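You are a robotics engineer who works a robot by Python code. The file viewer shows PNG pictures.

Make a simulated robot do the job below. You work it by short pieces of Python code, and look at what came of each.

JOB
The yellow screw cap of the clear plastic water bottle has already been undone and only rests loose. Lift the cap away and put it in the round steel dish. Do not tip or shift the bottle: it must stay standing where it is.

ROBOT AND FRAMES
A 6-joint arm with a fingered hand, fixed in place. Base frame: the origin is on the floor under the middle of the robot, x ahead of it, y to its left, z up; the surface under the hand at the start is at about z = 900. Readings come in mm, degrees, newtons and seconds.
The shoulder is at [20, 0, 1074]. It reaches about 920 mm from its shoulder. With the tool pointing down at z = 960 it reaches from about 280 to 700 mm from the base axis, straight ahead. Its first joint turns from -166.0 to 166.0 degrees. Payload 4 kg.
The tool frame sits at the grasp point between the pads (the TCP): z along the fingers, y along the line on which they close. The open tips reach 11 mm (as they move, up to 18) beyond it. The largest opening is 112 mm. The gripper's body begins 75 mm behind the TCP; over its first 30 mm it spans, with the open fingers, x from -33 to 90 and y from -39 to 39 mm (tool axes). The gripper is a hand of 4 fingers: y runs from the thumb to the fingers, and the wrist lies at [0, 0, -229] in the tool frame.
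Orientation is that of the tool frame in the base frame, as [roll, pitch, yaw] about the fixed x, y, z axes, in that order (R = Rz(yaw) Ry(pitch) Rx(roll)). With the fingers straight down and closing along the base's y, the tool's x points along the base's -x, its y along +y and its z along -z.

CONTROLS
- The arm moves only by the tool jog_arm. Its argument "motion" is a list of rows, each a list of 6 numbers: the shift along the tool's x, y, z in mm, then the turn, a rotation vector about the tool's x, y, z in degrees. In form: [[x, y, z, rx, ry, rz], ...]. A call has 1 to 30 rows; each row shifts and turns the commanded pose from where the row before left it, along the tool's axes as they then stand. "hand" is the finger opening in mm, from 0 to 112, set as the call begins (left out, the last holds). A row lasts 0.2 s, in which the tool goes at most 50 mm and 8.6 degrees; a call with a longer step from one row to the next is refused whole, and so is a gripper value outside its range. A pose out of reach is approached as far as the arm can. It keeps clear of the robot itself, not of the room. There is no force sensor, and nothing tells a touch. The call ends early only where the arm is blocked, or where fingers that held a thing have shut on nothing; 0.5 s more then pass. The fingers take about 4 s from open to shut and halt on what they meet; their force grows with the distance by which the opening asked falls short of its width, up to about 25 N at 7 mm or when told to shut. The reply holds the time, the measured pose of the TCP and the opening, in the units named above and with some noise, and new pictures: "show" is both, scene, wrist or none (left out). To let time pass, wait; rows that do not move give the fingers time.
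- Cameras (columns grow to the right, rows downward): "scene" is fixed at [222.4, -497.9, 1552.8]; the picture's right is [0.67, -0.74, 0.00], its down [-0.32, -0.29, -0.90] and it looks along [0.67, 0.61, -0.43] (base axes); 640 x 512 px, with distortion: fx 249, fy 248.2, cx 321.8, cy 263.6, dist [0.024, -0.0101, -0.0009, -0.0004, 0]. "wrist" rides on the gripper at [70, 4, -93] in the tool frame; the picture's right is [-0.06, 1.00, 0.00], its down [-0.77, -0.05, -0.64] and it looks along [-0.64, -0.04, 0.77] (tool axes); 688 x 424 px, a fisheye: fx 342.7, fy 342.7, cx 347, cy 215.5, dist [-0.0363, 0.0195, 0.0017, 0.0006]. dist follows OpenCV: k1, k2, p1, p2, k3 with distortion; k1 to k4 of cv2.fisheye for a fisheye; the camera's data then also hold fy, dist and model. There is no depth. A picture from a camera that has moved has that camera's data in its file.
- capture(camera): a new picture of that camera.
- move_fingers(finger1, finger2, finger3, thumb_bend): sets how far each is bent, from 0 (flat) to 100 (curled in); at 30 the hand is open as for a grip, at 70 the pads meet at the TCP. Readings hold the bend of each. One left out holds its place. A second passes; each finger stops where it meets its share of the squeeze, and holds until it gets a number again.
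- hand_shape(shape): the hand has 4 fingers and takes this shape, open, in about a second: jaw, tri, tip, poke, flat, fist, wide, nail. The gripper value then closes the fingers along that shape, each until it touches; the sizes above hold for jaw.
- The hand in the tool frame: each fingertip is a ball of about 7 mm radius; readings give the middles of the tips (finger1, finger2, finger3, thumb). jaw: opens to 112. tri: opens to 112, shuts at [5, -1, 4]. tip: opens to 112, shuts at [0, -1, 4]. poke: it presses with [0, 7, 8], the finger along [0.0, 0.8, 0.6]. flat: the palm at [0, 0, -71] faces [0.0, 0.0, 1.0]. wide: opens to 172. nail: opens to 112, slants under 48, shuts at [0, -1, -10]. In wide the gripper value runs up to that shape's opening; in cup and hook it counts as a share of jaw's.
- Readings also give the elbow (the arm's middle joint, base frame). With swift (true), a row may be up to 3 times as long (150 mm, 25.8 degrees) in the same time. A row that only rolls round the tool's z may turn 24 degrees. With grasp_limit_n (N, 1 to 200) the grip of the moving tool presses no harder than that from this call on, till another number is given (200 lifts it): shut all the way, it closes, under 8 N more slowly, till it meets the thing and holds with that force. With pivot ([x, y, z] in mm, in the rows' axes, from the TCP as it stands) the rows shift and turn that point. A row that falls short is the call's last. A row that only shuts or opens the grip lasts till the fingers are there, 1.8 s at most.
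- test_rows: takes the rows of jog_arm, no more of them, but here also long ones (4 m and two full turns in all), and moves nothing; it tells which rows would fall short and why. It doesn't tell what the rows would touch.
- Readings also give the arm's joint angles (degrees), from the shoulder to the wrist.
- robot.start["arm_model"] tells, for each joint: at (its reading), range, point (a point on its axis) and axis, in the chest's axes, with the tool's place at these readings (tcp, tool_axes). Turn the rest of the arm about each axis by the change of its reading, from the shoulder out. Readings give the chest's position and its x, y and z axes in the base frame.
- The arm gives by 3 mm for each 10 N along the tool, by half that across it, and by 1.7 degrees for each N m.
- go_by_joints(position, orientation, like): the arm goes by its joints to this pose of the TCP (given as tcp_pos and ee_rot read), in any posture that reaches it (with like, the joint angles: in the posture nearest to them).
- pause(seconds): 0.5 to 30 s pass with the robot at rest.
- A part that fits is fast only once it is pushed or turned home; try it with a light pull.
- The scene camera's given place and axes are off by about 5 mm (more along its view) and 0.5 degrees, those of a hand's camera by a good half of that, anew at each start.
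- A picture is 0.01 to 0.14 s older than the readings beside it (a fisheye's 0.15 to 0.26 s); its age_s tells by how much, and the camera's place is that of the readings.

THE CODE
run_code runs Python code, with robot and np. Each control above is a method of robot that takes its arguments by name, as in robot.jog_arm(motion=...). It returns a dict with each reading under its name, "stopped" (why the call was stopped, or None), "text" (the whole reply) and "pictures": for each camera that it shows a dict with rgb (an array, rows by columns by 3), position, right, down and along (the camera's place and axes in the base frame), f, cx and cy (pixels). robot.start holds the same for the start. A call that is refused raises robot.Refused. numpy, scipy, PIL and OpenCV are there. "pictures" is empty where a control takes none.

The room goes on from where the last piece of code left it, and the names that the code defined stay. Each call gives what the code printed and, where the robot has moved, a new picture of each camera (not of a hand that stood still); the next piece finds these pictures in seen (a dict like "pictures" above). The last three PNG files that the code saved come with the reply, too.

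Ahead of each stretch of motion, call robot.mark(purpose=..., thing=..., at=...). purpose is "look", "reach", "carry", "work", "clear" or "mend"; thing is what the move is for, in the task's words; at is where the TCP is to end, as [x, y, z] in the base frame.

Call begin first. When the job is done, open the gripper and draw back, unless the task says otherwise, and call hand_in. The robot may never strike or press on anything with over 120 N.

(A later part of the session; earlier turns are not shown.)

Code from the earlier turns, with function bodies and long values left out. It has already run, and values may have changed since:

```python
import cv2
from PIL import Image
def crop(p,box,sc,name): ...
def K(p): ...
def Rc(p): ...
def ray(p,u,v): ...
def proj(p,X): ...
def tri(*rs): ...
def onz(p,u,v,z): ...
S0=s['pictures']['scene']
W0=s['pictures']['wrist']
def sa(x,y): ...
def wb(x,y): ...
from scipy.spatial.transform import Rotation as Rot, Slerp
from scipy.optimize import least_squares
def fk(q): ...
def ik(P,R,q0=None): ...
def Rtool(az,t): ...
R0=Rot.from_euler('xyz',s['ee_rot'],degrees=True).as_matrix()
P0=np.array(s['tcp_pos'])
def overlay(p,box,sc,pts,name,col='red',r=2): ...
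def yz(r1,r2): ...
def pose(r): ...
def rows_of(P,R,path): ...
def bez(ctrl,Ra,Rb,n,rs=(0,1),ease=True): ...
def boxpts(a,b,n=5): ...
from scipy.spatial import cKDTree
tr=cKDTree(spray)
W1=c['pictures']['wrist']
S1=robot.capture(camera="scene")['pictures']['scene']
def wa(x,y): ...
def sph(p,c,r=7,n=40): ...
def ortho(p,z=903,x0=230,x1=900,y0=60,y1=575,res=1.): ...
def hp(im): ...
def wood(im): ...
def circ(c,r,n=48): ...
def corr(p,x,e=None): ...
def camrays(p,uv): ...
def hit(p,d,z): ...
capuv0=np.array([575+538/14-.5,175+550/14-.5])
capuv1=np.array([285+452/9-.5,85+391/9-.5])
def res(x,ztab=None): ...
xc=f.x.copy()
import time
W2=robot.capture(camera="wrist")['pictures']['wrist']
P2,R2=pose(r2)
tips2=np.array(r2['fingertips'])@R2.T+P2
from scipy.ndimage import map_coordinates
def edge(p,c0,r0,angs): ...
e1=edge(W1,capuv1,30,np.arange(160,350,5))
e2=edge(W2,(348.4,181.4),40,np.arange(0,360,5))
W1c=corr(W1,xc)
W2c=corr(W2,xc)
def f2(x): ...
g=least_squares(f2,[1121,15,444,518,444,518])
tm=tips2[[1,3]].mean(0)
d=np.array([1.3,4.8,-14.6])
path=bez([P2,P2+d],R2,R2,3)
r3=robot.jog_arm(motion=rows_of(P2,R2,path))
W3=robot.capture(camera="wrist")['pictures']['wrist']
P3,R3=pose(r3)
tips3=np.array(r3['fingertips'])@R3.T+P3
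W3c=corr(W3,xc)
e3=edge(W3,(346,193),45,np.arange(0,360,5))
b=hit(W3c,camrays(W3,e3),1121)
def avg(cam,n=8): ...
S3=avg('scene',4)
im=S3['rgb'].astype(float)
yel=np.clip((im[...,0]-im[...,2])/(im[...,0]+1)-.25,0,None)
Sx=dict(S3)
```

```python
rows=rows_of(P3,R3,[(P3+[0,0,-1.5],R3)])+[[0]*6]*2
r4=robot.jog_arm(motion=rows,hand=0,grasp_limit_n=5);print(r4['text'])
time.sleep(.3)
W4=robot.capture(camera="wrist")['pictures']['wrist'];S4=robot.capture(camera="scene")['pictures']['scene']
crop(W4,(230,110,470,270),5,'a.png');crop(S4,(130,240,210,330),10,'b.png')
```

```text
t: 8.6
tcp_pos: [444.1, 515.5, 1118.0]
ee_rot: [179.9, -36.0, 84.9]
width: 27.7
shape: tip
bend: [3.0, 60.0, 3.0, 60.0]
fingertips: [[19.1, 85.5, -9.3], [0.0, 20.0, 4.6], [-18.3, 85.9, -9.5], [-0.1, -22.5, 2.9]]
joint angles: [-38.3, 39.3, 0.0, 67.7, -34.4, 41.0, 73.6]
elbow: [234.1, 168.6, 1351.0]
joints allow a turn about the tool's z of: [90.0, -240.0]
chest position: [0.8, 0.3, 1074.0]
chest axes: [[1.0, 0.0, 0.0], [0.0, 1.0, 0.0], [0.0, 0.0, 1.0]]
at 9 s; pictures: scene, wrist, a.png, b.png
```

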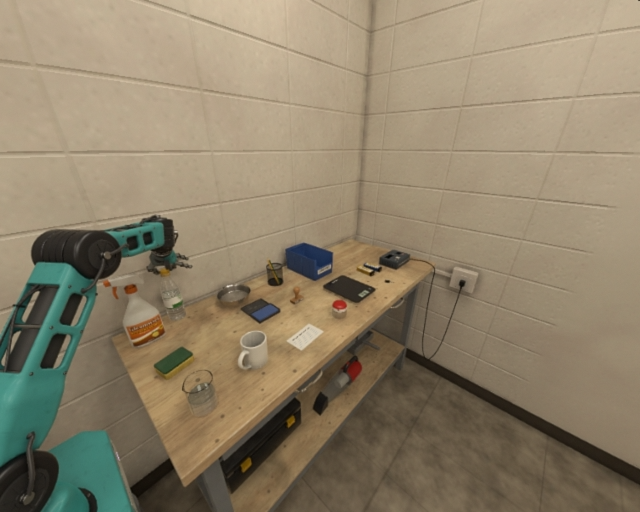

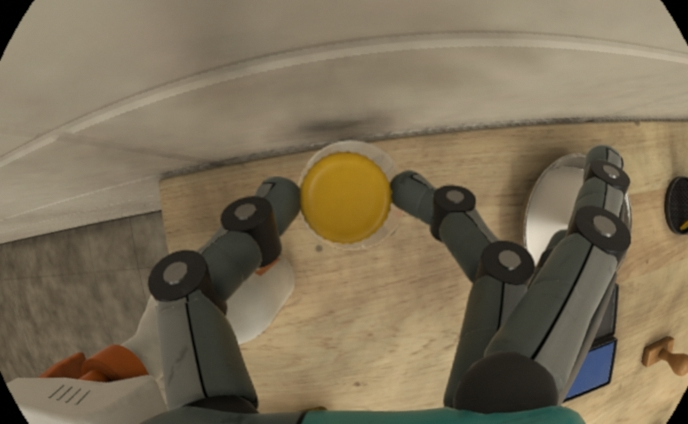

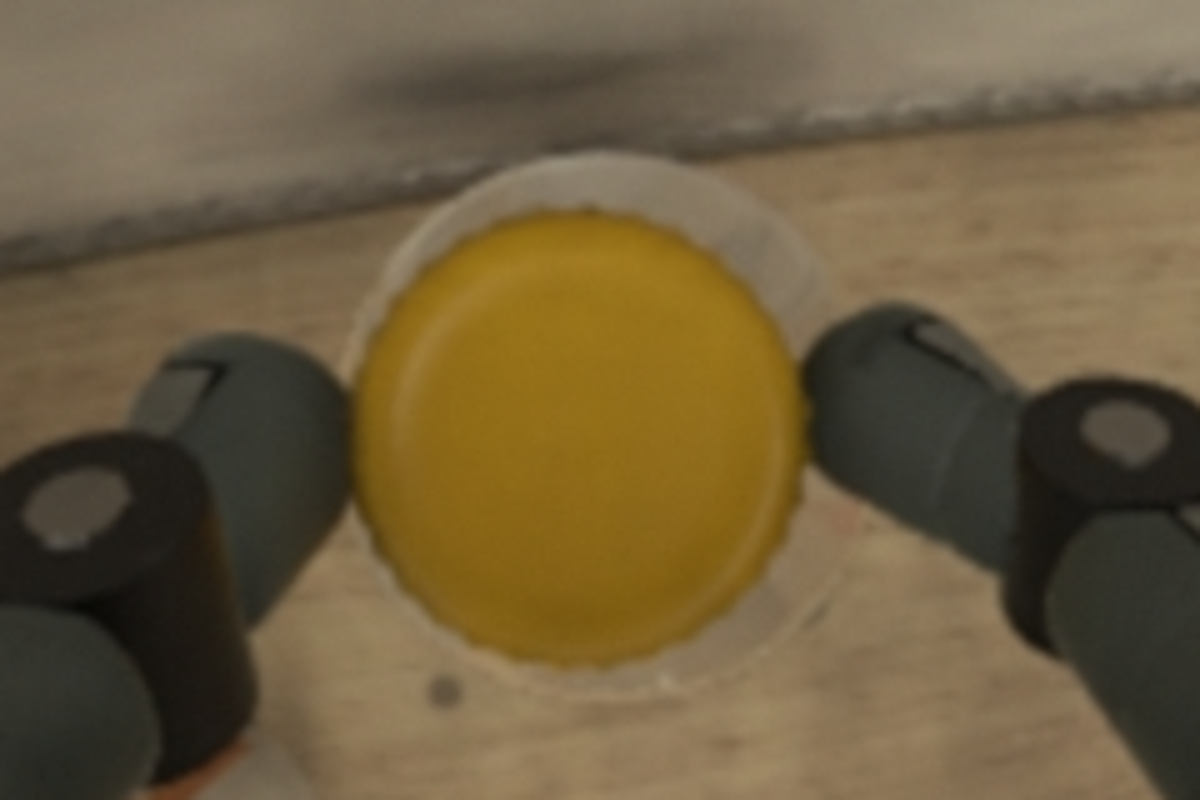

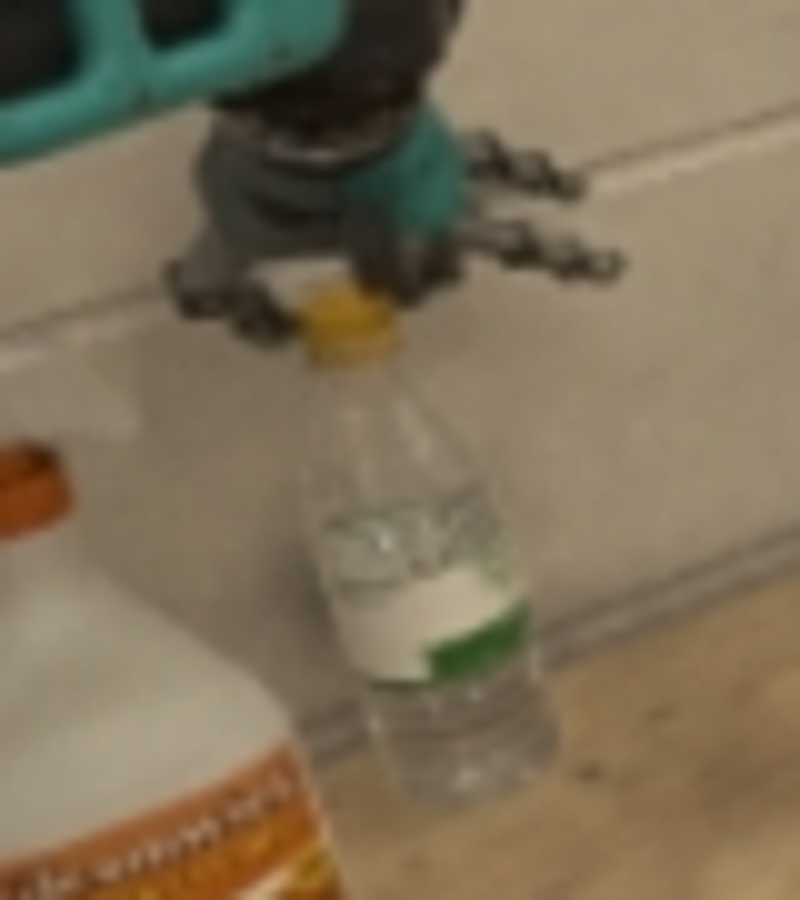

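```python
W0c=corr(W0,xc,xc[10:16]);W1c=corr(W1,xc,xc[16:22]);W3c=corr(W3,xc,xc[16:22])
def cr(p,box,sc):
    im=Image.fromarray(p['rgb']).crop(box);return np.array(im.resize((im.width*sc,im.height*sc),Image.BICUBIC))
crop(W0,(415,200,515,300),9,'a.png')
crop(W1,(480,115,620,255),7,'b.png')
crop(W3,(510,135,650,275),7,'c.png')
```

```text
at 9 s; pictures: a.png, b.png, c.png
```

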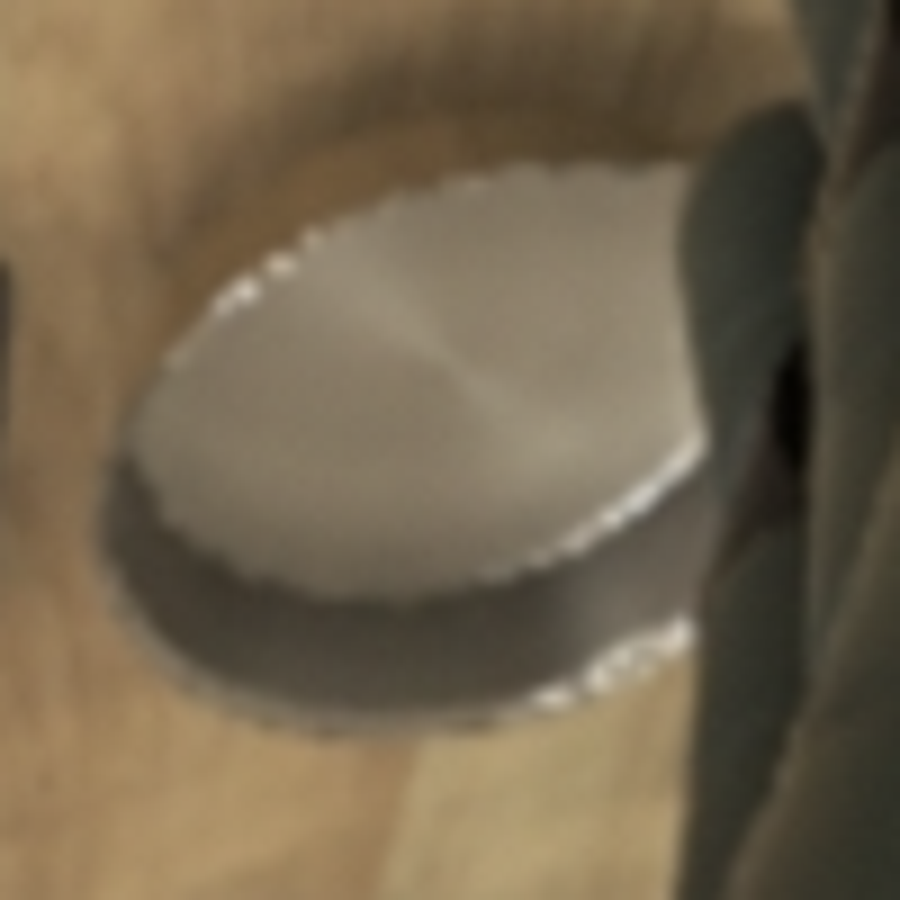

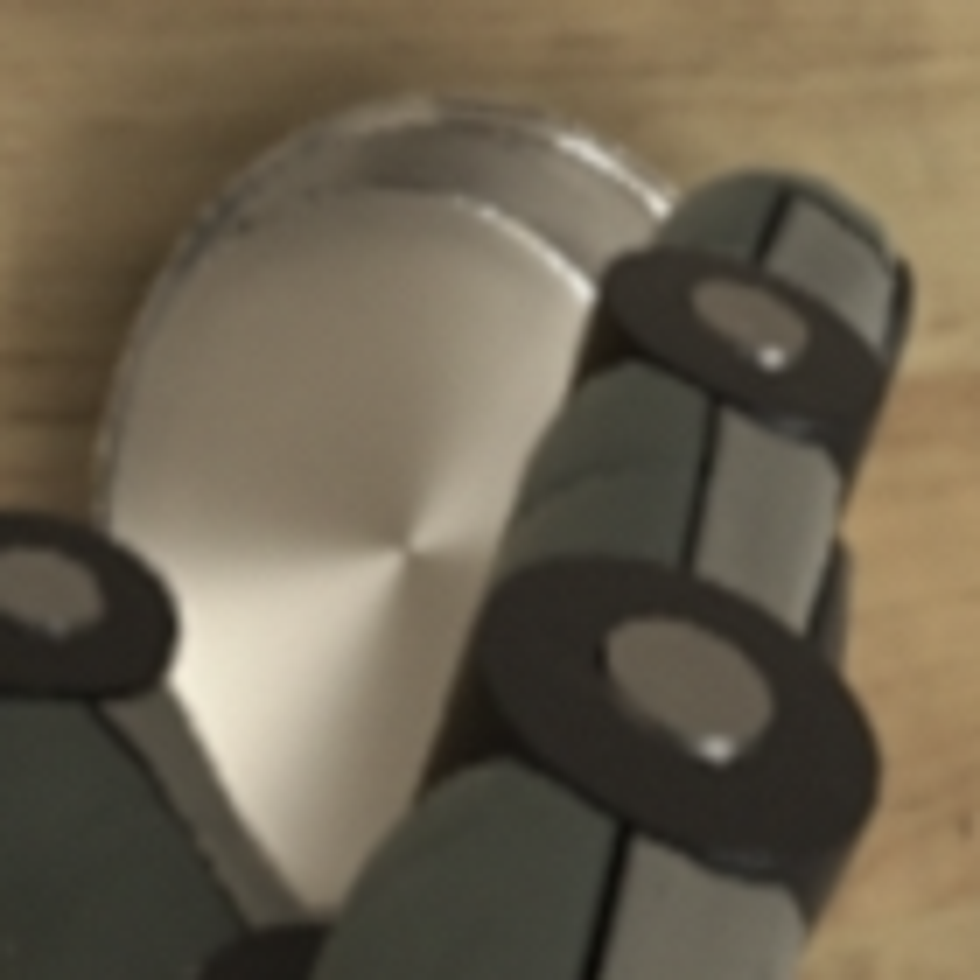

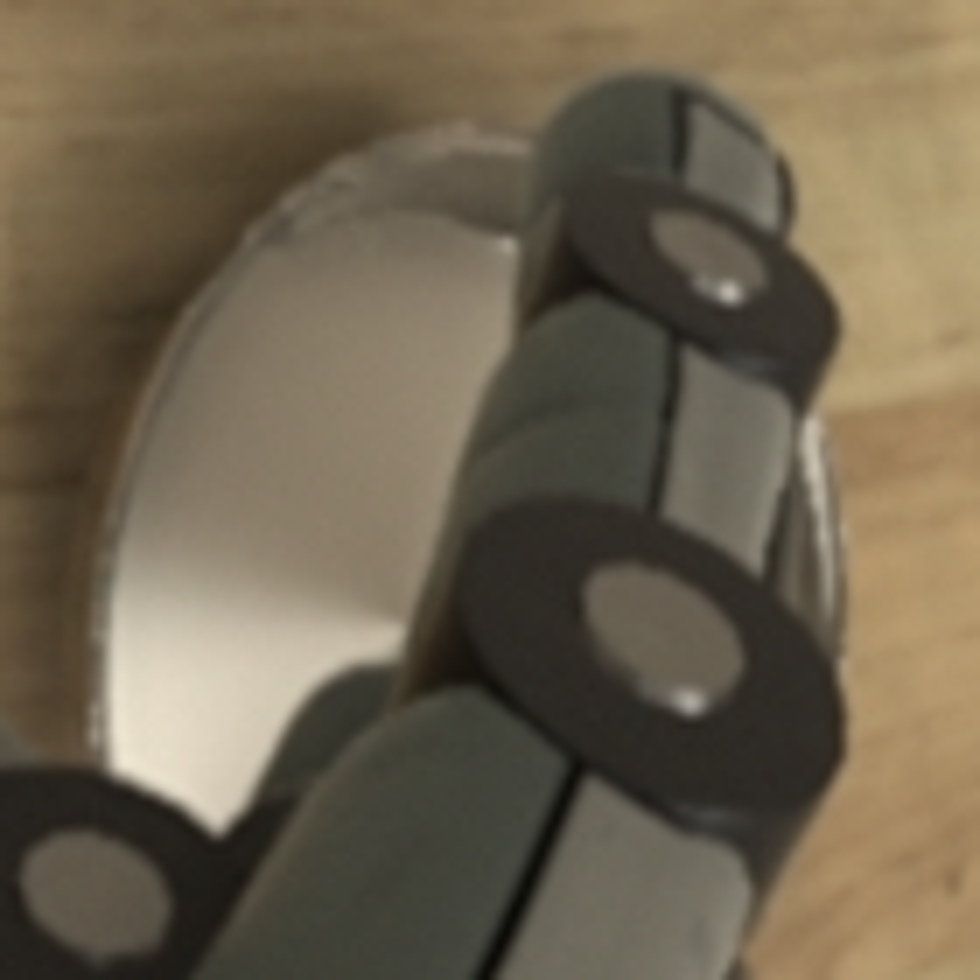

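```python
def un(pts,o,sc): return (np.array(pts,float)+.5)/sc-.5+o
def fitc(sets,x0):
    ds=[(p,camrays(p,uv)) for p,uv in sets]
    f=lambda x:np.concatenate([np.linalg.norm(hit(p,d,x[2])[:,:2]-x[:2],axis=1)-x[3] for p,d in ds])
    g=least_squares(f,x0);return g.x.round(1),g.fun.std().round(2)
rim=[(W0c,un([(100,520),(140,640),(230,712),(380,738),(520,718),(680,645),(170,370),(240,300),(390,207),(520,170),(650,168)],[415,200],9)),
     (W1c,un([(92,480),(125,330),(200,210),(300,130),(420,95),(540,112),(660,180)],[480,115],7)),
     (W3c,un([(88,700),(100,560),(150,385),(250,225),(350,150),(450,125),(825,440),(845,570)],[510,135],7))]
print('rim',fitc(rim,[675,455,935,72]))
fl=[(W0c,un([(165,520),(250,578),(380,600),(500,580),(600,530),(690,455)],[415,200],9)),
    (W1c,un([(240,232),(310,198),(400,188),(490,212),(580,285)],[480,115],7)),
    (W3c,un([(310,232),(400,210),(470,225),(510,245)],[510,135],7))]
print('floor',fitc(fl,[675,455,905,60]))
print('centre',tri(ray(W0c,*un([455,368],[415,200],9)),ray(W1c,*un([408,550],[480,115],7))),[onz(W1c,*un([408,550],[480,115],7),z) for z in (903,906,909)])
print('pen cup',tri(ray(W0c,443,313),ray(S0,274,266)),'pencil tip',onz(S0,*sa(945,203),1040),'cup base',onz(S0,*sa(975,310),903))
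```

```text
rim (array([668.7, 457.6, 946.3,  74.5]), np.float64(0.96))
floor (array([668.8, 456.4, 918.2,  63.5]), np.float64(0.77))
centre (array([668. , 456.6, 917.9]), [0.1, 0.1]) [array([676.5, 455.6, 903. ]), array([674.7, 455.8, 906. ]), array([673., 456., 909.])]
pen cup (array([885.6, 448.9, 963.4]), [38.6, 38.6]) pencil tip [ 874.7  451.6 1040. ] cup base [904.  459.5 903. ]
at 9 s; pictures: none, as the robot has not moved
```

```python
P4,R4=pose(r4)
def tool_pt(p,P,R,uv,x):
    o,d=ray(p,*uv);o=np.array([72,3.8,-93.3]);d=R.T@d;return (o+d*(x-o[0])/d[0]).round(1)
for n,uv,x in [('f1 dist',(611,177),27),('f1 mid',(604,226),27.5),('f2 dist',(455,196),8),('f2 mid',(508,259),8.5),('th dist',(245,211),9),('th mid',(175,273),9.5)]:
    print(n,tool_pt(W4,P4,R4,uv,x))
for n,uv,x in [('f2 dist',(473,197),8),('f2 mid',(520,261),8.5),('th dist',(229,214),9),('th mid',(164,277),9.5)]:
    print('open41',n,tool_pt(W3,P3,R3,uv,x))
for n,uv,x in [('f1 dist',(547,149),27),('f1 mid',(566,208),27.5),('th dist',(165,218),9),('th mid',(163,278),9.5)]:
    print('open112',n,tool_pt(W0,P0,R0,uv,x))
crop(W4,(380,120,660,424),4,'a.png')
```

```text
f1 dist [ 27.   76.6 -28. ]
f1 mid [ 27.5  58.8 -48.1]
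f2 dist [ 8.  33.6 -9.9]
f2 mid [  8.5  41.6 -38.2]
th dist [  9.  -32.2 -13.5]
th mid [  9.5 -47.2 -39.5]
open41 f2 dist [  8.   39.8 -10.6]
open41 f2 mid [  8.5  45.2 -39.2]
open41 th dist [  9.  -37.  -14.7]
open41 th mid [  9.5 -50.  -41.1]
open112 f1 dist [ 27.   61.1 -13.2]
open112 f1 mid [ 27.5  51.4 -41.4]
open112 th dist [  9.  -61.5 -14.5]
open112 th mid [  9.5 -50.3 -41.1]
at 9 s; pictures: a.png
```

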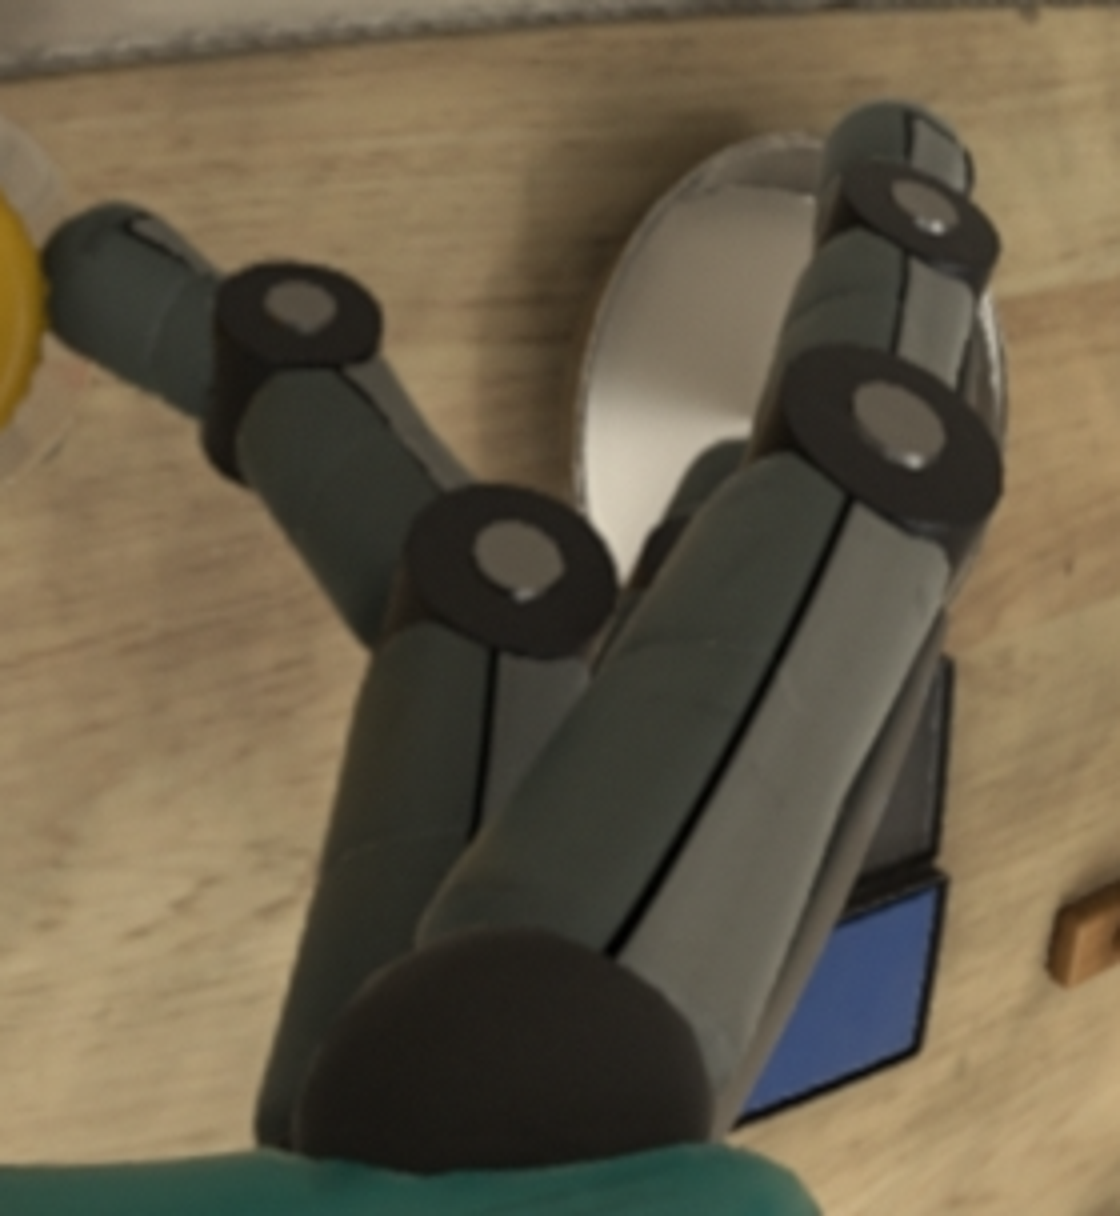

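```python
def chain(pts,rad,n=6):
    out=[]
    for a,b,ra,rb in zip(pts[:-1],pts[1:],rad[:-1],rad[1:]):
        for u in np.linspace(0,1,n): out.append([*(np.array(a)*(1-u)+np.array(b)*u),ra*(1-u)+rb*u])
    return np.array(out)
rad=[11,10,9,7]
def idle(x): return chain([[x,28,-78],[x,59,-48],[x,76.6,-28],[x,86,-9.5]],rad)
Hs=np.vstack([idle(19),idle(-19),chain([[0,28,-78],[0,45,-39],[0,39,-10.6],[0,27,4]],rad),chain([[0,28,-78],[0,41.6,-38],[0,33.6,-10],[0,20.5,4.3]],rad),
   chain([[0,-28,-78],[0,-50,-41],[0,-37,-14.7],[0,-28,2.8]],[12,11,10,7.5]),chain([[0,-28,-78],[0,-47,-39.5],[0,-32,-13.5],[0,-22.5,2.9]],[12,11,10,7.5]),
   np.c_[boxpts([-33,-39,-116],[33,39,-75]),np.zeros(125)],np.c_[boxpts([-60,-15,-125],[-33,15,-88]),np.zeros(125)]])
Dc=np.array([668.6,457.]);zf=918.
capt=(np.vstack([circ([444,517.7,1108.7],15.2,24),circ([444,517.7,1121.5],15.2,24)])-np.array([444.5,515.7,1117.5]))@R4
capc=capt.mean(0);print('cap centre in tool',capc)
def segd(r,z,a,b):
    a=np.array(a);b=np.array(b);P=np.c_[r,z]-a;u=np.clip(P@(b-a)/((b-a)@(b-a)),0,1);return np.linalg.norm(P-u[:,None]*(b-a),axis=1)
def clear(P,R):
    X=Hs[:,:3]@R.T+P;r=np.linalg.norm(X[:,:2]-Dc,axis=1)
    w=(segd(r,X[:,2],[64.5,918],[73.5,945.3])-1-Hs[:,3]).min()
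    f=np.where(r<66,X[:,2]-zf-Hs[:,3],99).min()
    return w,f
def place_pose(az,t,roll,oh,oy,gap=0.):
    R=Rtool(az,t);h=np.array([np.cos(np.radians(az)),np.sin(np.radians(az)),0]);y=R[:,1].copy()
    R=Rot.from_rotvec(-h*np.radians(roll)).as_matrix()@R
    P=np.r_[Dc,950]+h*oh+y*oy-R@capc
    P[2]+=zf+gap-(capt@R.T+P)[:,2].min()
    return P,R
for t in (27,30,33,36):
    for roll in (0,4,8,12,16):
        best=None
        for oh in range(-30,31,5):
            for oy in range(-40,41,2):
                P,R=place_pose(42,t,roll,oh,oy);w,f=clear(P,R)
                up=max(0,1-f);P[2]+=up;w,f=clear(P,R)
                if best is None or w>best[0]: best=(round(w,1),round(up,1),oh,oy,P.round(1),round((R@capc+P)[2]-zf-6.4,1))
        print(t,roll,best,ik(best[4],R,[-35,60,0,40,0,40,90]))
```

```text
cap centre in tool [ 0.16498519 -0.68119493  3.0852477 ]
27 0 (np.float64(8.1), np.float64(0.5), -15, 6, array([660.8, 441. , 929.8]), np.float64(2.8)) (array([-32.7,  68.6,   0. ,  37.4,  -6.2,  47.1,  86.2]), 0.0)
27 4 (np.float64(10.7), np.float64(1.3), -15, 6, array([660.6, 441.1, 930.9]), np.float64(3.8)) (array([-34.6,  67.8,   0. ,  39.2,   0.3,  45.8,  81.4]), 0.0)
27 8 (np.float64(12.8), np.float64(2.7), -10, 8, array([665.6, 443.1, 932.9]), np.float64(5.7)) (array([-36.5,  69.1,   0. ,  36.1,   6.7,  46.9,  76.5]), 0.0)
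27 12 (np.float64(15.7), np.float64(3.9), 0, 12, array([675.6, 447. , 934.8]), np.float64(7.6)) (array([-38.3,  74.3,   0. ,  24.6,  14.7,  52.1,  69.5]), 0.0)
27 16 (np.float64(17.2), np.float64(5.0), 15, 12, array([686.6, 457.1, 936.6]), np.float64(9.5)) (array([-40.1,  78.8,   0. ,  15.4,  21.9,  53.6,  62.5]), 8.93)
30 0 (np.float64(7.5), np.float64(1.2), -10, 8, array([665.7, 442.7, 929.7]), np.float64(2.7)) (array([-32.4,  67.3,   0. ,  41.6,  -6.4,  41.3,  85.9]), 0.0)
30 4 (np.float64(10.2), np.float64(2.0), -15, 6, array([660.5, 441. , 930.9]), np.float64(3.8)) (array([-34.4,  65.1,   0. ,  46.3,  -0.5,  38.4,  81.7]), 0.0)
30 8 (np.float64(12.4), np.float64(3.2), -10, 10, array([666.8, 441.5, 932.8]), np.float64(5.7)) (array([-35.9,  66.1,   0. ,  43.9,   5. ,  39.2,  77.6]), 0.0)
30 12 (np.float64(15.3), np.float64(4.3), 0, 12, array([675.5, 446.9, 934.7]), np.float64(7.6)) (array([-37.7,  69.2,   0. ,  37.2,  11. ,  42. ,  72.8]), 0.0)
30 16 (np.float64(16.8), np.float64(5.3), 5, 14, array([680.4, 448.9, 936.5]), np.float64(9.5)) (array([-39.4,  71.5,   0. ,  32.3,  17.3,  43.4,  67.5]), 0.0)
33 0 (np.float64(6.9), np.float64(1.9), -15, 4, array([659.2, 442.3, 929.6]), np.float64(2.7)) (array([-32.6,  63.6,   0. ,  51. ,  -6.1,  32.6,  85.4]), 0.0)
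33 4 (np.float64(9.0), np.float64(2.6), -15, 6, array([660.5, 440.9, 930.8]), np.float64(3.9)) (array([-34.2,  63.2,   0. ,  51.9,  -1.1,  31.7,  81.8]), 0.0)
33 8 (np.float64(11.6), np.float64(3.6), -5, 12, array([671.8, 443.3, 932.7]), np.float64(5.8)) (array([-35.5,  65.2,   0. ,  47.1,   3.7,  33.9,  78.1]), 0.0)
33 12 (np.float64(14.5), np.float64(4.6), 0, 12, array([675.4, 446.8, 934.6]), np.float64(7.6)) (array([-37.3,  66.4,   0. ,  44.7,   9. ,  34.4,  74.3]), 0.0)
33 16 (np.float64(16.6), np.float64(5.5), 10, 14, array([684. , 452.1, 936.5]), np.float64(9.5)) (array([-39. ,  69.5,   0. ,  37.9,  14.6,  37. ,  69.6]), 0.0)
36 0 (np.float64(6.2), np.float64(2.7), -15, 4, array([659.1, 442.2, 929.5]), np.float64(2.7)) (array([-32.4,  62.1,   0. ,  55.9,  -6.3,  26.2,  85. ]), 0.0)
36 4 (np.float64(8.4), np.float64(2.9), -10, 8, array([665.4, 442.7, 930.7]), np.float64(3.9)) (array([-33.8,  62.7,   0. ,  54.4,  -1.8,  26.8,  81.8]), 0.0)
36 8 (np.float64(11.2), np.float64(3.7), -5, 12, array([671.7, 443.2, 932.6]), np.float64(5.8)) (array([-35.2,  63.4,   0. ,  52.5,   2.7,  27.3,  78.5]), 0.0)
36 12 (np.float64(13.5), np.float64(4.7), 5, 14, array([680.3, 448.5, 934.5]), np.float64(7.6)) (array([-36.8,  65.6,   0. ,  47.8,   7.5,  29.2,  75. ]), 0.0)
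36 16 (np.float64(16.4), np.float64(5.6), 10, 14, array([683.9, 452. , 936.4]), np.float64(9.5)) (array([-38.5,  66.9,   0. ,  45.2,  12.4,  29.7,  71.4]), 0.0)
at 9 s; pictures: none, as the robot has not moved
```

```python
Pp,Rp=place_pose(42,32,3,-15,6,gap=2.2);print(Pp,clear(Pp,Rp))
robot.mark(purpose="carry",thing="yellow screw cap",at=Pp.round().tolist())
path=[(P4+[0,0,z],R4) for z in (3,7,12,18,26,34)]
r5=robot.jog_arm(motion=rows_of(P4,R4,path));print(r5['text'])
W5=robot.capture(camera="wrist")['pictures']['wrist'];S5=robot.capture(camera="scene")['pictures']['scene']
crop(W5,(230,110,470,270),5,'a.png');crop(S5,(130,240,210,330),10,'b.png')
```

```text
[660.5152613  440.90939566 930.44877457] (np.float64(8.899516268108764), np.float64(1.1120873443047685))
t: 10.3
tcp_pos: [445.2, 515.9, 1149.8]
ee_rot: [179.9, -36.0, 84.9]
width: 27.3
shape: tip
bend: [23.0, 60.0, 22.0, 60.0]
fingertips: [[18.9, 69.2, 3.0], [-0.6, 20.8, 5.2], [-18.9, 70.7, 1.6], [0.2, -22.1, 2.8]]
joint angles: [-37.9, 39.1, 0.0, 61.7, -38.2, 46.0, 78.5]
elbow: [238.3, 167.3, 1353.1]
joints allow a turn about the tool's z of: [90.0, -250.0]
chest position: [0.8, 0.3, 1074.0]
chest axes: [[1.0, 0.0, 0.0], [0.0, 1.0, 0.0], [0.0, 0.0, 1.0]]
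at 10 s; pictures: scene, wrist, a.png, b.png
```

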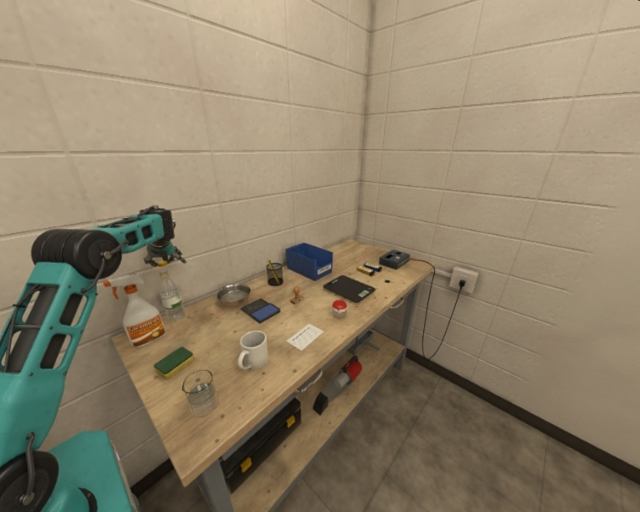

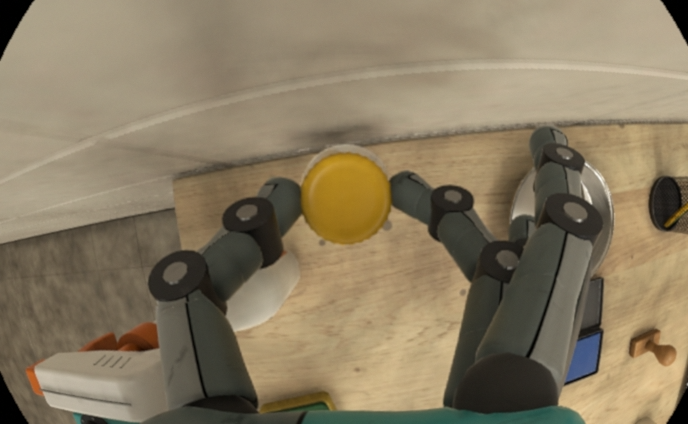

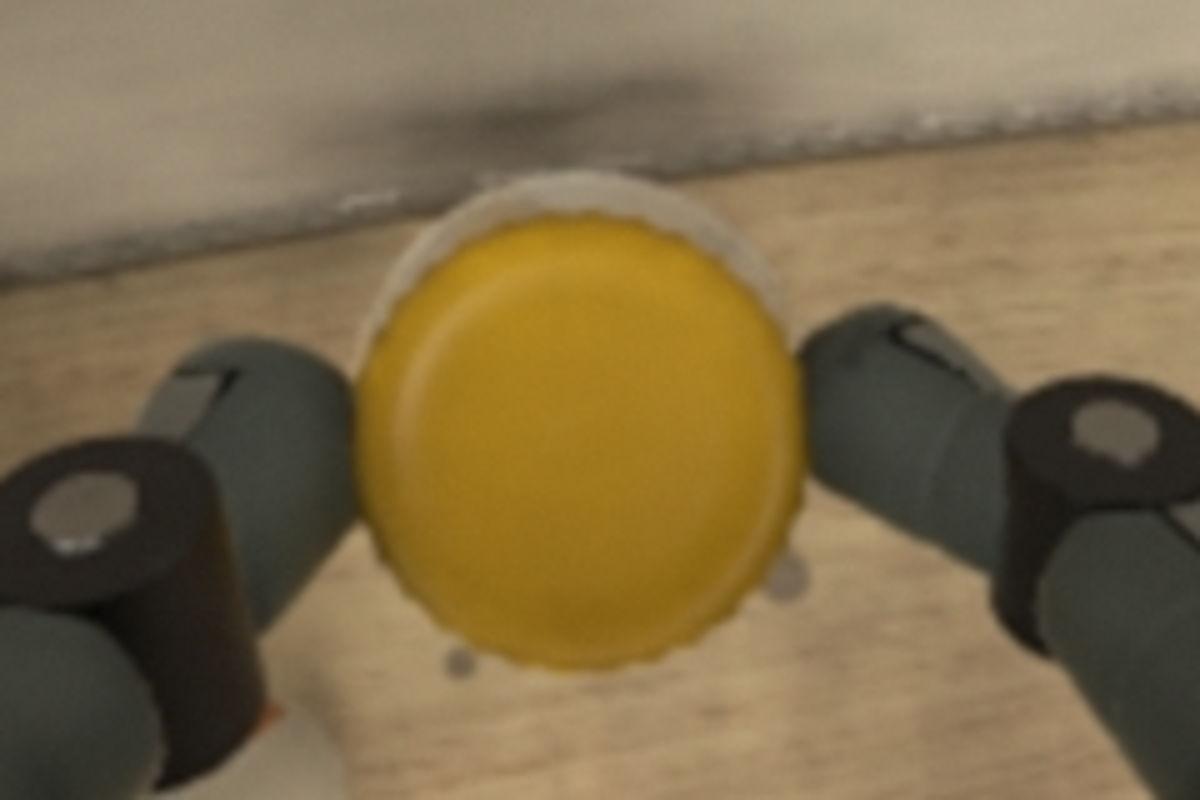

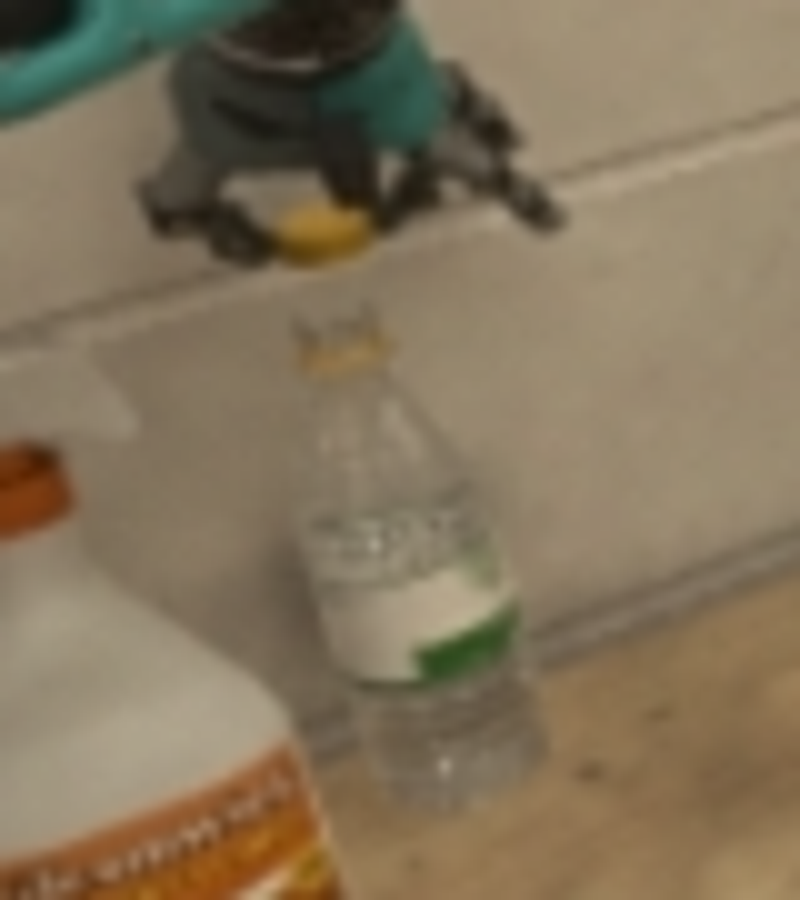

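```python
S6=avg('scene',3);W6=robot.capture(camera="wrist")['pictures']['wrist']
box=(152,255,194,327)
Image.fromarray(np.hstack([cr(p,box,8) for p in (S1,S3,S4,S5,S6)])).save('a.png')
box=(280,130,420,265)
Image.fromarray(np.hstack([cr(p,box,4) for p in (W4,W5,W6)])).save('b.png')
def shift(a,b,box):
    A=cv2.cvtColor(a['rgb'],cv2.COLOR_RGB2GRAY).astype(np.float32);B=cv2.cvtColor(b['rgb'],cv2.COLOR_RGB2GRAY).astype(np.float32)
    M=np.array([[1,0,box[0]],[0,1,box[1]]],np.float32)
    cc,M=cv2.findTransformECC(A[box[1]:box[3],box[0]:box[2]],B,M,cv2.MOTION_TRANSLATION,(3,100,1e-5),None,1)
    return (M[:,2]-box[:2]).round(2),round(cc,2)
for n,p in (('S3',S3),('S4',S4),('S5',S5),('S6',S6)):
    print(n,'label',shift(S1,p,(161,295,186,312)),'spray',shift(S1,p,(125,315,165,345)))
```

```text
S3 label (array([ 0., -0.]), 1.0) spray (array([-0.01, -0.01]), 1.0)
S4 label (array([0.01, 0.02]), 1.0) spray (array([0.01, 0.  ]), 1.0)
S5 label (array([-1.07,  0.17]), 0.99) spray (array([0.01, 0.  ]), 1.0)
S6 label (array([-1.09,  0.14]), 0.99) spray (array([ 0.01, -0.  ]), 1.0)
at 10 s; pictures: a.png, b.png
```

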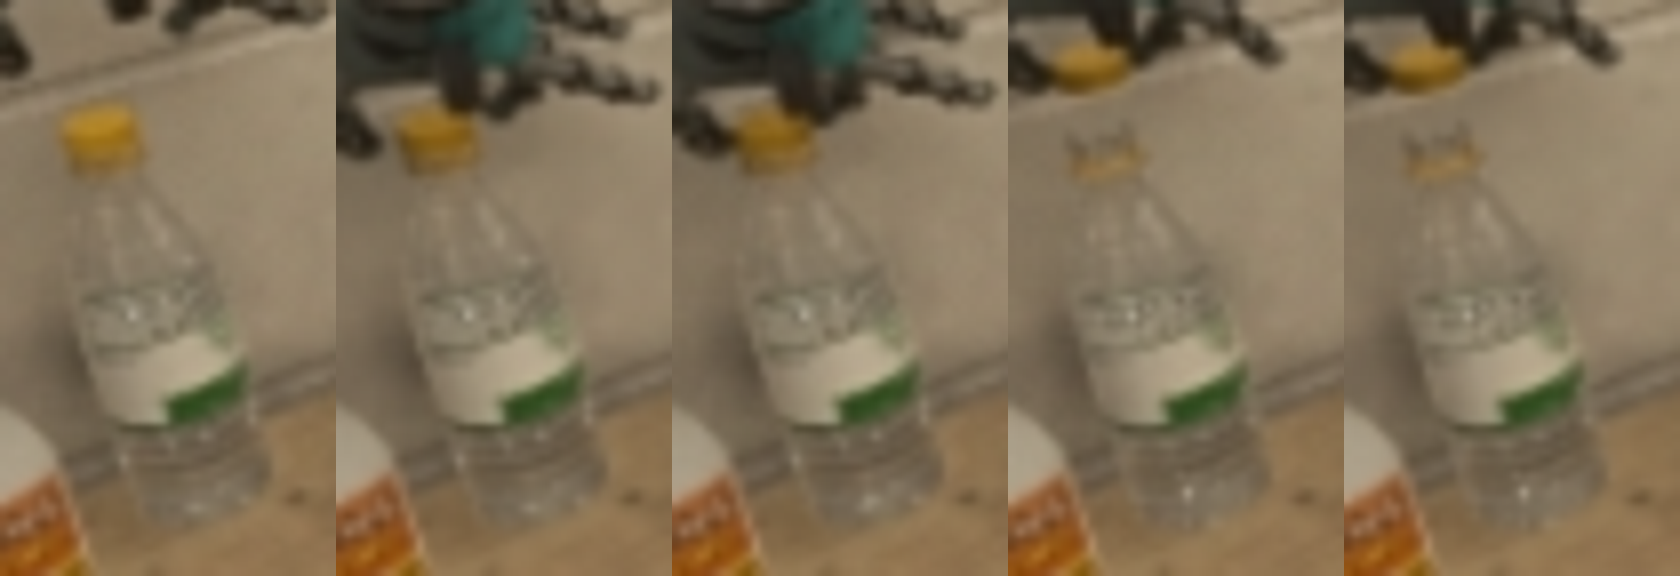

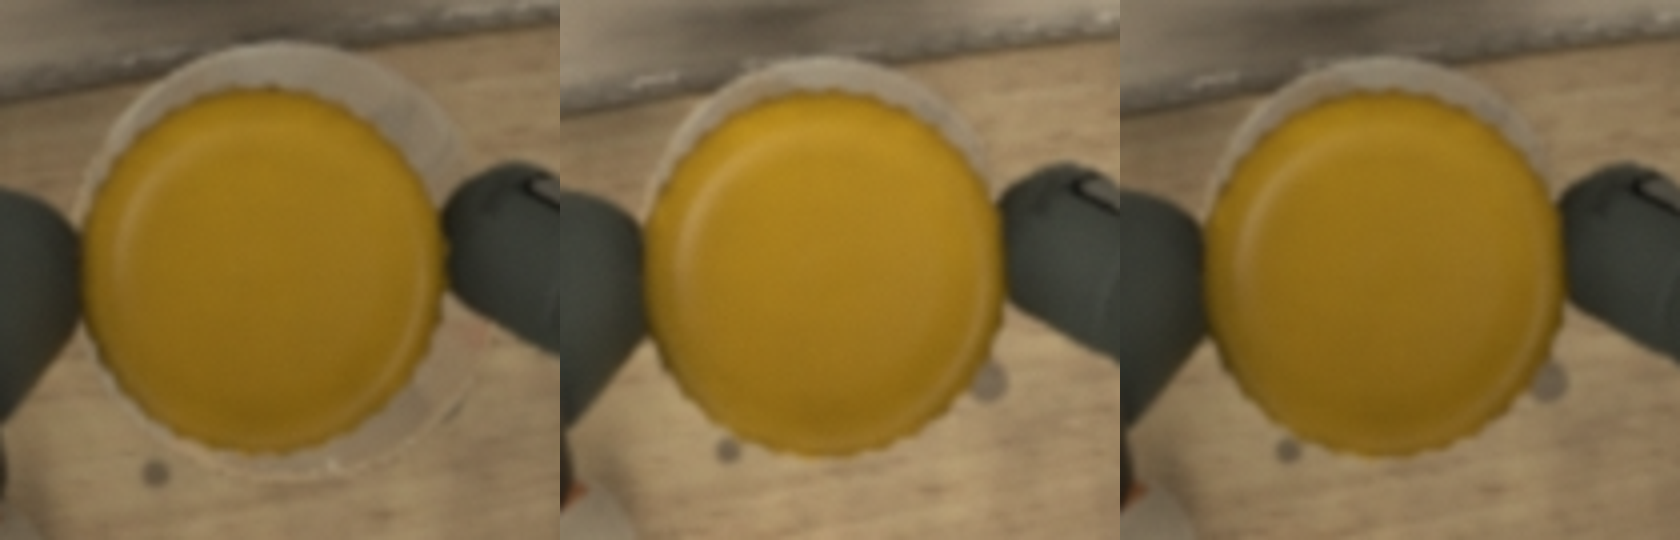

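```python
P5,R5=pose(r5)
above=Pp+[0,0,52]
path=bez([P5,[570,500,1180],[655,445,1110],above],R5,Rp,16)
rows=rows_of(P5,R5,path)
bot=np.vstack([circ([440,519,z],r) for z,r in [(1120,15),(1110,15),(1100,17),(1080,22),(1060,29),(1040,33),(1000,33),(960,33)]])
tb=cKDTree(bot)
cl=[((tb.query(Hs[:,:3]@r.T+p)[0]-Hs[:,3]).min(),(tr.query(Hs[:,:3]@r.T+p)[0]-Hs[:,3]).min(),(boxpts([60,-20,-115],[100,25,-75])@r.T+p)[:,1].max()) for p,r in path]
print(np.round(cl).T, max(np.linalg.norm(x[:3]) for x in rows))
t=robot.test_rows(motion=rows)['text'];print(t)
if t.startswith('every') and np.min(np.array(cl)[:,:2])>12:
    r6=robot.jog_arm(motion=rows);print(r6['text'])
    time.sleep(.3)
    W7=robot.capture(camera="wrist")['pictures']['wrist'];S7=robot.capture(camera="scene")['pictures']['scene']
    crop(W7,(140,20,580,380),3,'a.png');crop(S7,(150,220,290,330),8,'b.png')
```

```text
[[ 23.  25.  28.  39.  54.  68.  81.  92. 104. 117. 123. 126. 129. 131.
  134. 133.]
 [ 25.  40.  57.  77.  98. 119. 139. 151. 163. 173. 180. 177. 174. 172.
  171. 170.]
 [553. 552. 549. 545. 541. 535. 528. 521. 514. 508. 502. 498. 494. 492.
  491. 490.]] 24.580787680625694
every row is in reach
fingertips at the last pose, as now bent (base frame): [[719.0, 403.0, 995.0], [676.0, 429.0, 980.0], [696.0, 379.0, 975.0], [647.0, 459.0, 979.0]]
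t: 13.9
tcp_pos: [658.8, 442.5, 982.1]
ee_rot: [176.5, -32.0, 44.0]
width: 27.3
shape: tip
bend: [23.0, 61.0, 23.0, 60.0]
fingertips: [[18.9, 69.2, 3.0], [-0.3, 20.1, 4.1], [-19.2, 69.2, 1.4], [0.2, -22.1, 2.8]]
joint angles: [-33.8, 60.9, 0.0, 46.6, -2.6, 40.4, 83.0]
elbow: [316.6, 199.4, 1230.8]
joints allow a turn about the tool's z of: [90.0, -250.0]
chest position: [0.8, 0.3, 1074.0]
chest axes: [[1.0, 0.0, 0.0], [0.0, 1.0, 0.0], [0.0, 0.0, 1.0]]
at 14 s; pictures: scene, wrist, a.png, b.png
```

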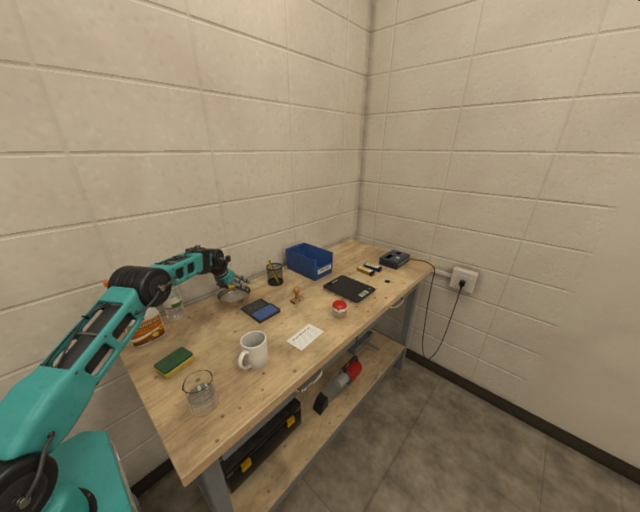

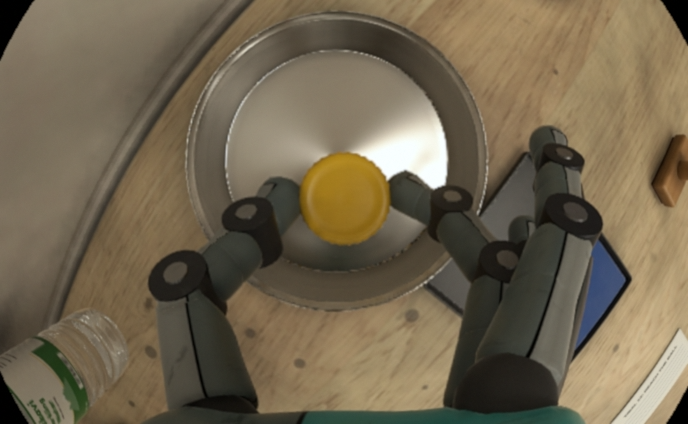

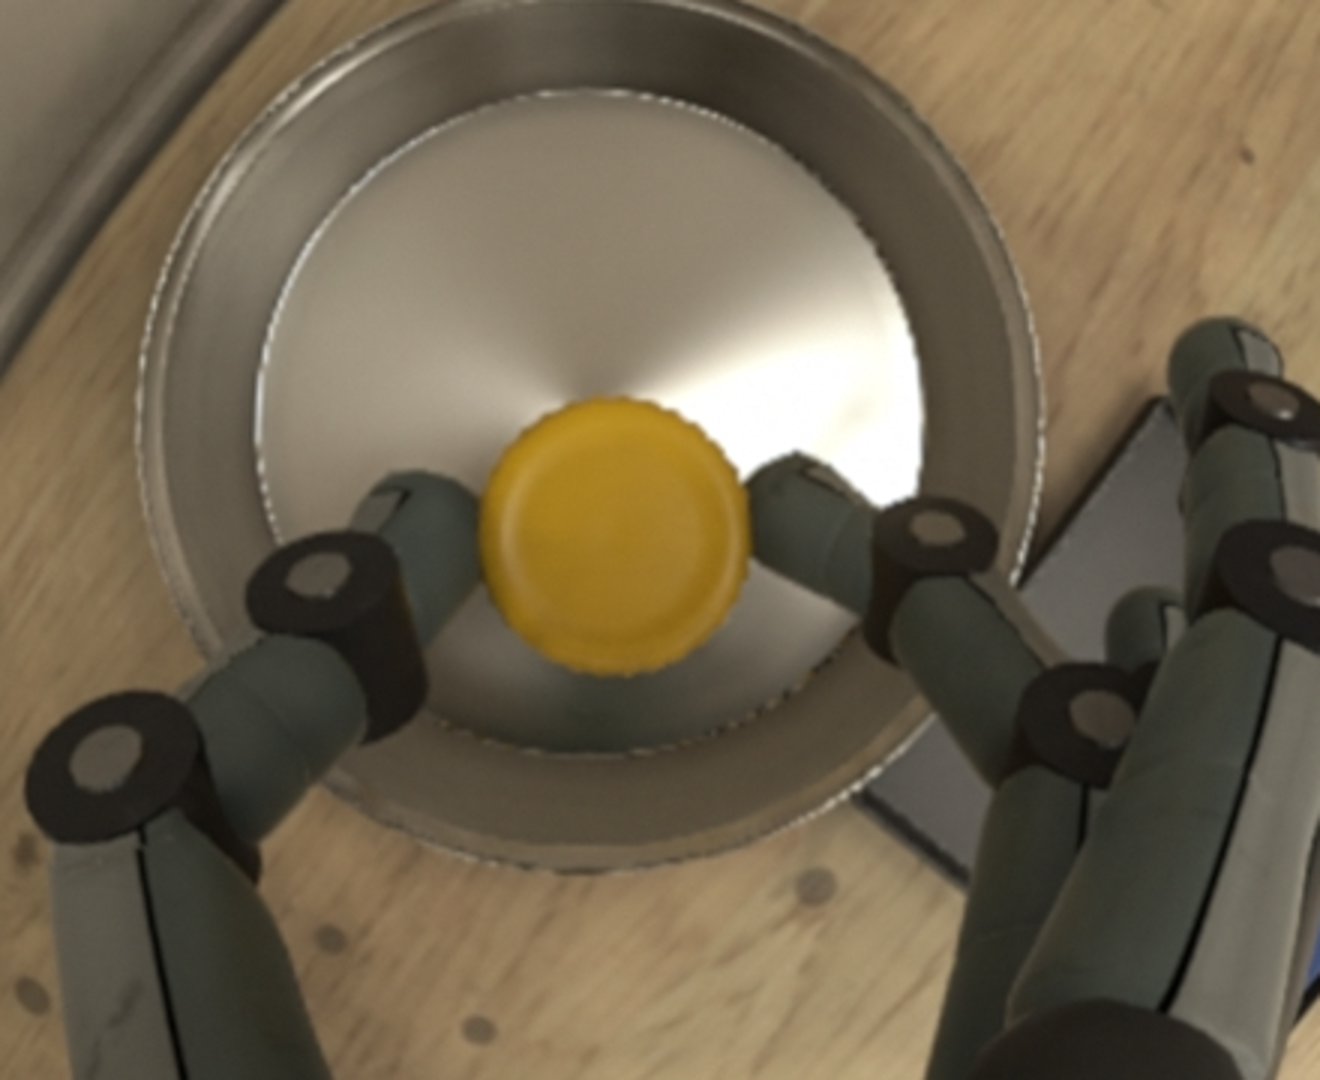

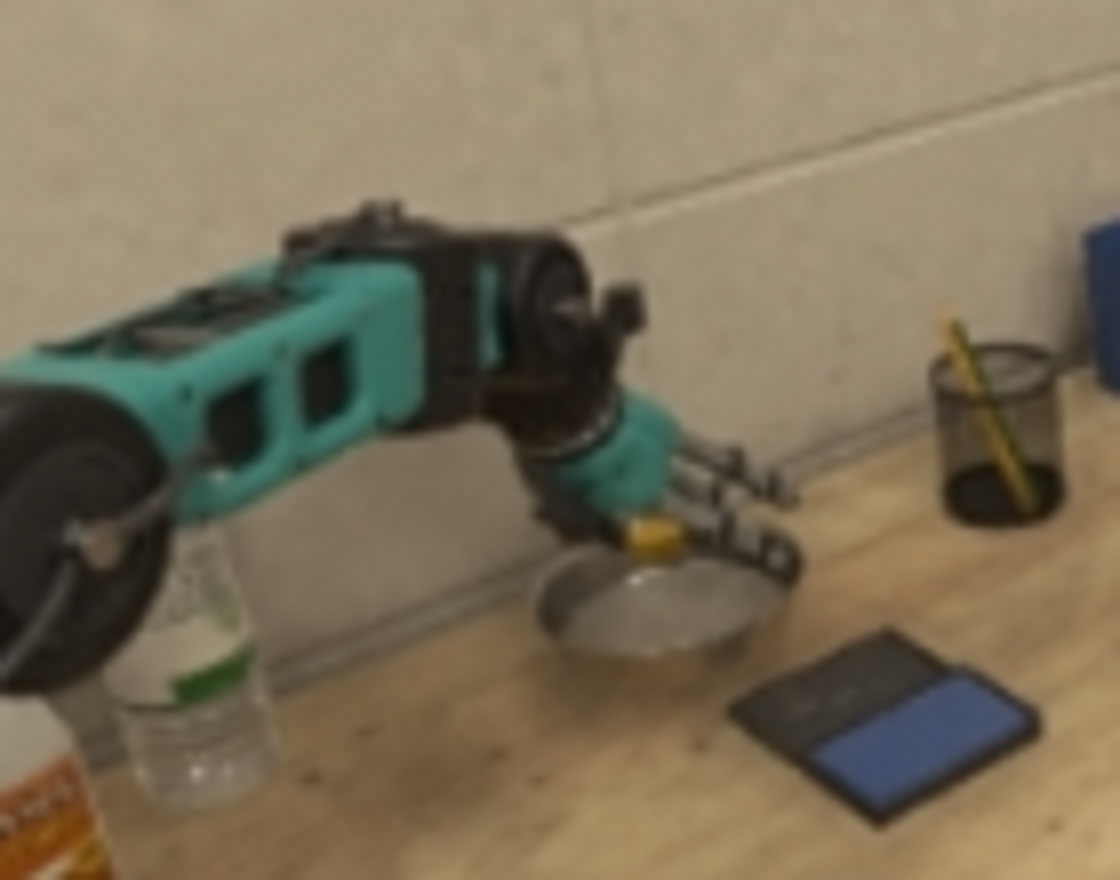

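```python
P6,R6=pose(r6);W7c=corr(W7,xc)
rim2=rim+[(W7c,un([(137,420),(160,265),(240,130),(370,35),(830,30),(950,145),(1020,290),(1045,440),(1020,585),(860,790),(720,857),(570,873),(420,843),(190,640)],[140,20],3))]
fl2=fl+[(W7c,un([(257,420),(290,275),(380,165),(490,105),(590,90),(720,115),(850,210),(910,330),(923,430),(820,665),(700,735),(580,755),(450,725),(275,530)],[140,20],3))]
a,sa_=fitc(rim2,[675,455,935,72]);b,sb_=fitc(fl2,[675,455,905,60]);print(a,sa_,b,sb_)
for S,z in ((rim2,a[2]),(fl2,b[2])):
    X=hit(W7c,camrays(W7c,S[-1][1]),z);g=least_squares(lambda x:np.linalg.norm(X[:,:2]-x[:2],axis=1)-x[2],[668,457,70]);print(g.x.round(1))
print('knots',tri(ray(W7c,*un([331,938],[140,20],3)),ray(W1c,*wa(886,564))),tri(ray(W7c,*un([479,1028],[140,20],3)),ray(W1c,*wa(903,660))))
for n,uv,x in [('f1 dist',(564,153.5),27),('f1 mid',(575,210),27.5)]: print(n,tool_pt(W7,P6,R6,uv,x))
print(W7['position'],P6+R6@[72,3.8,-93.3])
```

```text
[669.1 456.1 945.6  74.3] 1.84 [669.2 455.7 918.2  62.4] 1.91
[668.6 453.3  73.2]
[668.7 453.6  61.1]
knots (array([547. , 429.5, 900.9]), [0.6, 0.6]) (array([550.2, 390.7, 901.3]), [0.4, 0.4])
f1 dist [ 27.   66.2 -15.4]
f1 mid [ 27.5  53.6 -42.1]
[ 665.8  449.1 1099.5] [ 665.81331541  451.91804521 1099.42622823]
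at 14 s; pictures: none, as the robot has not moved
```

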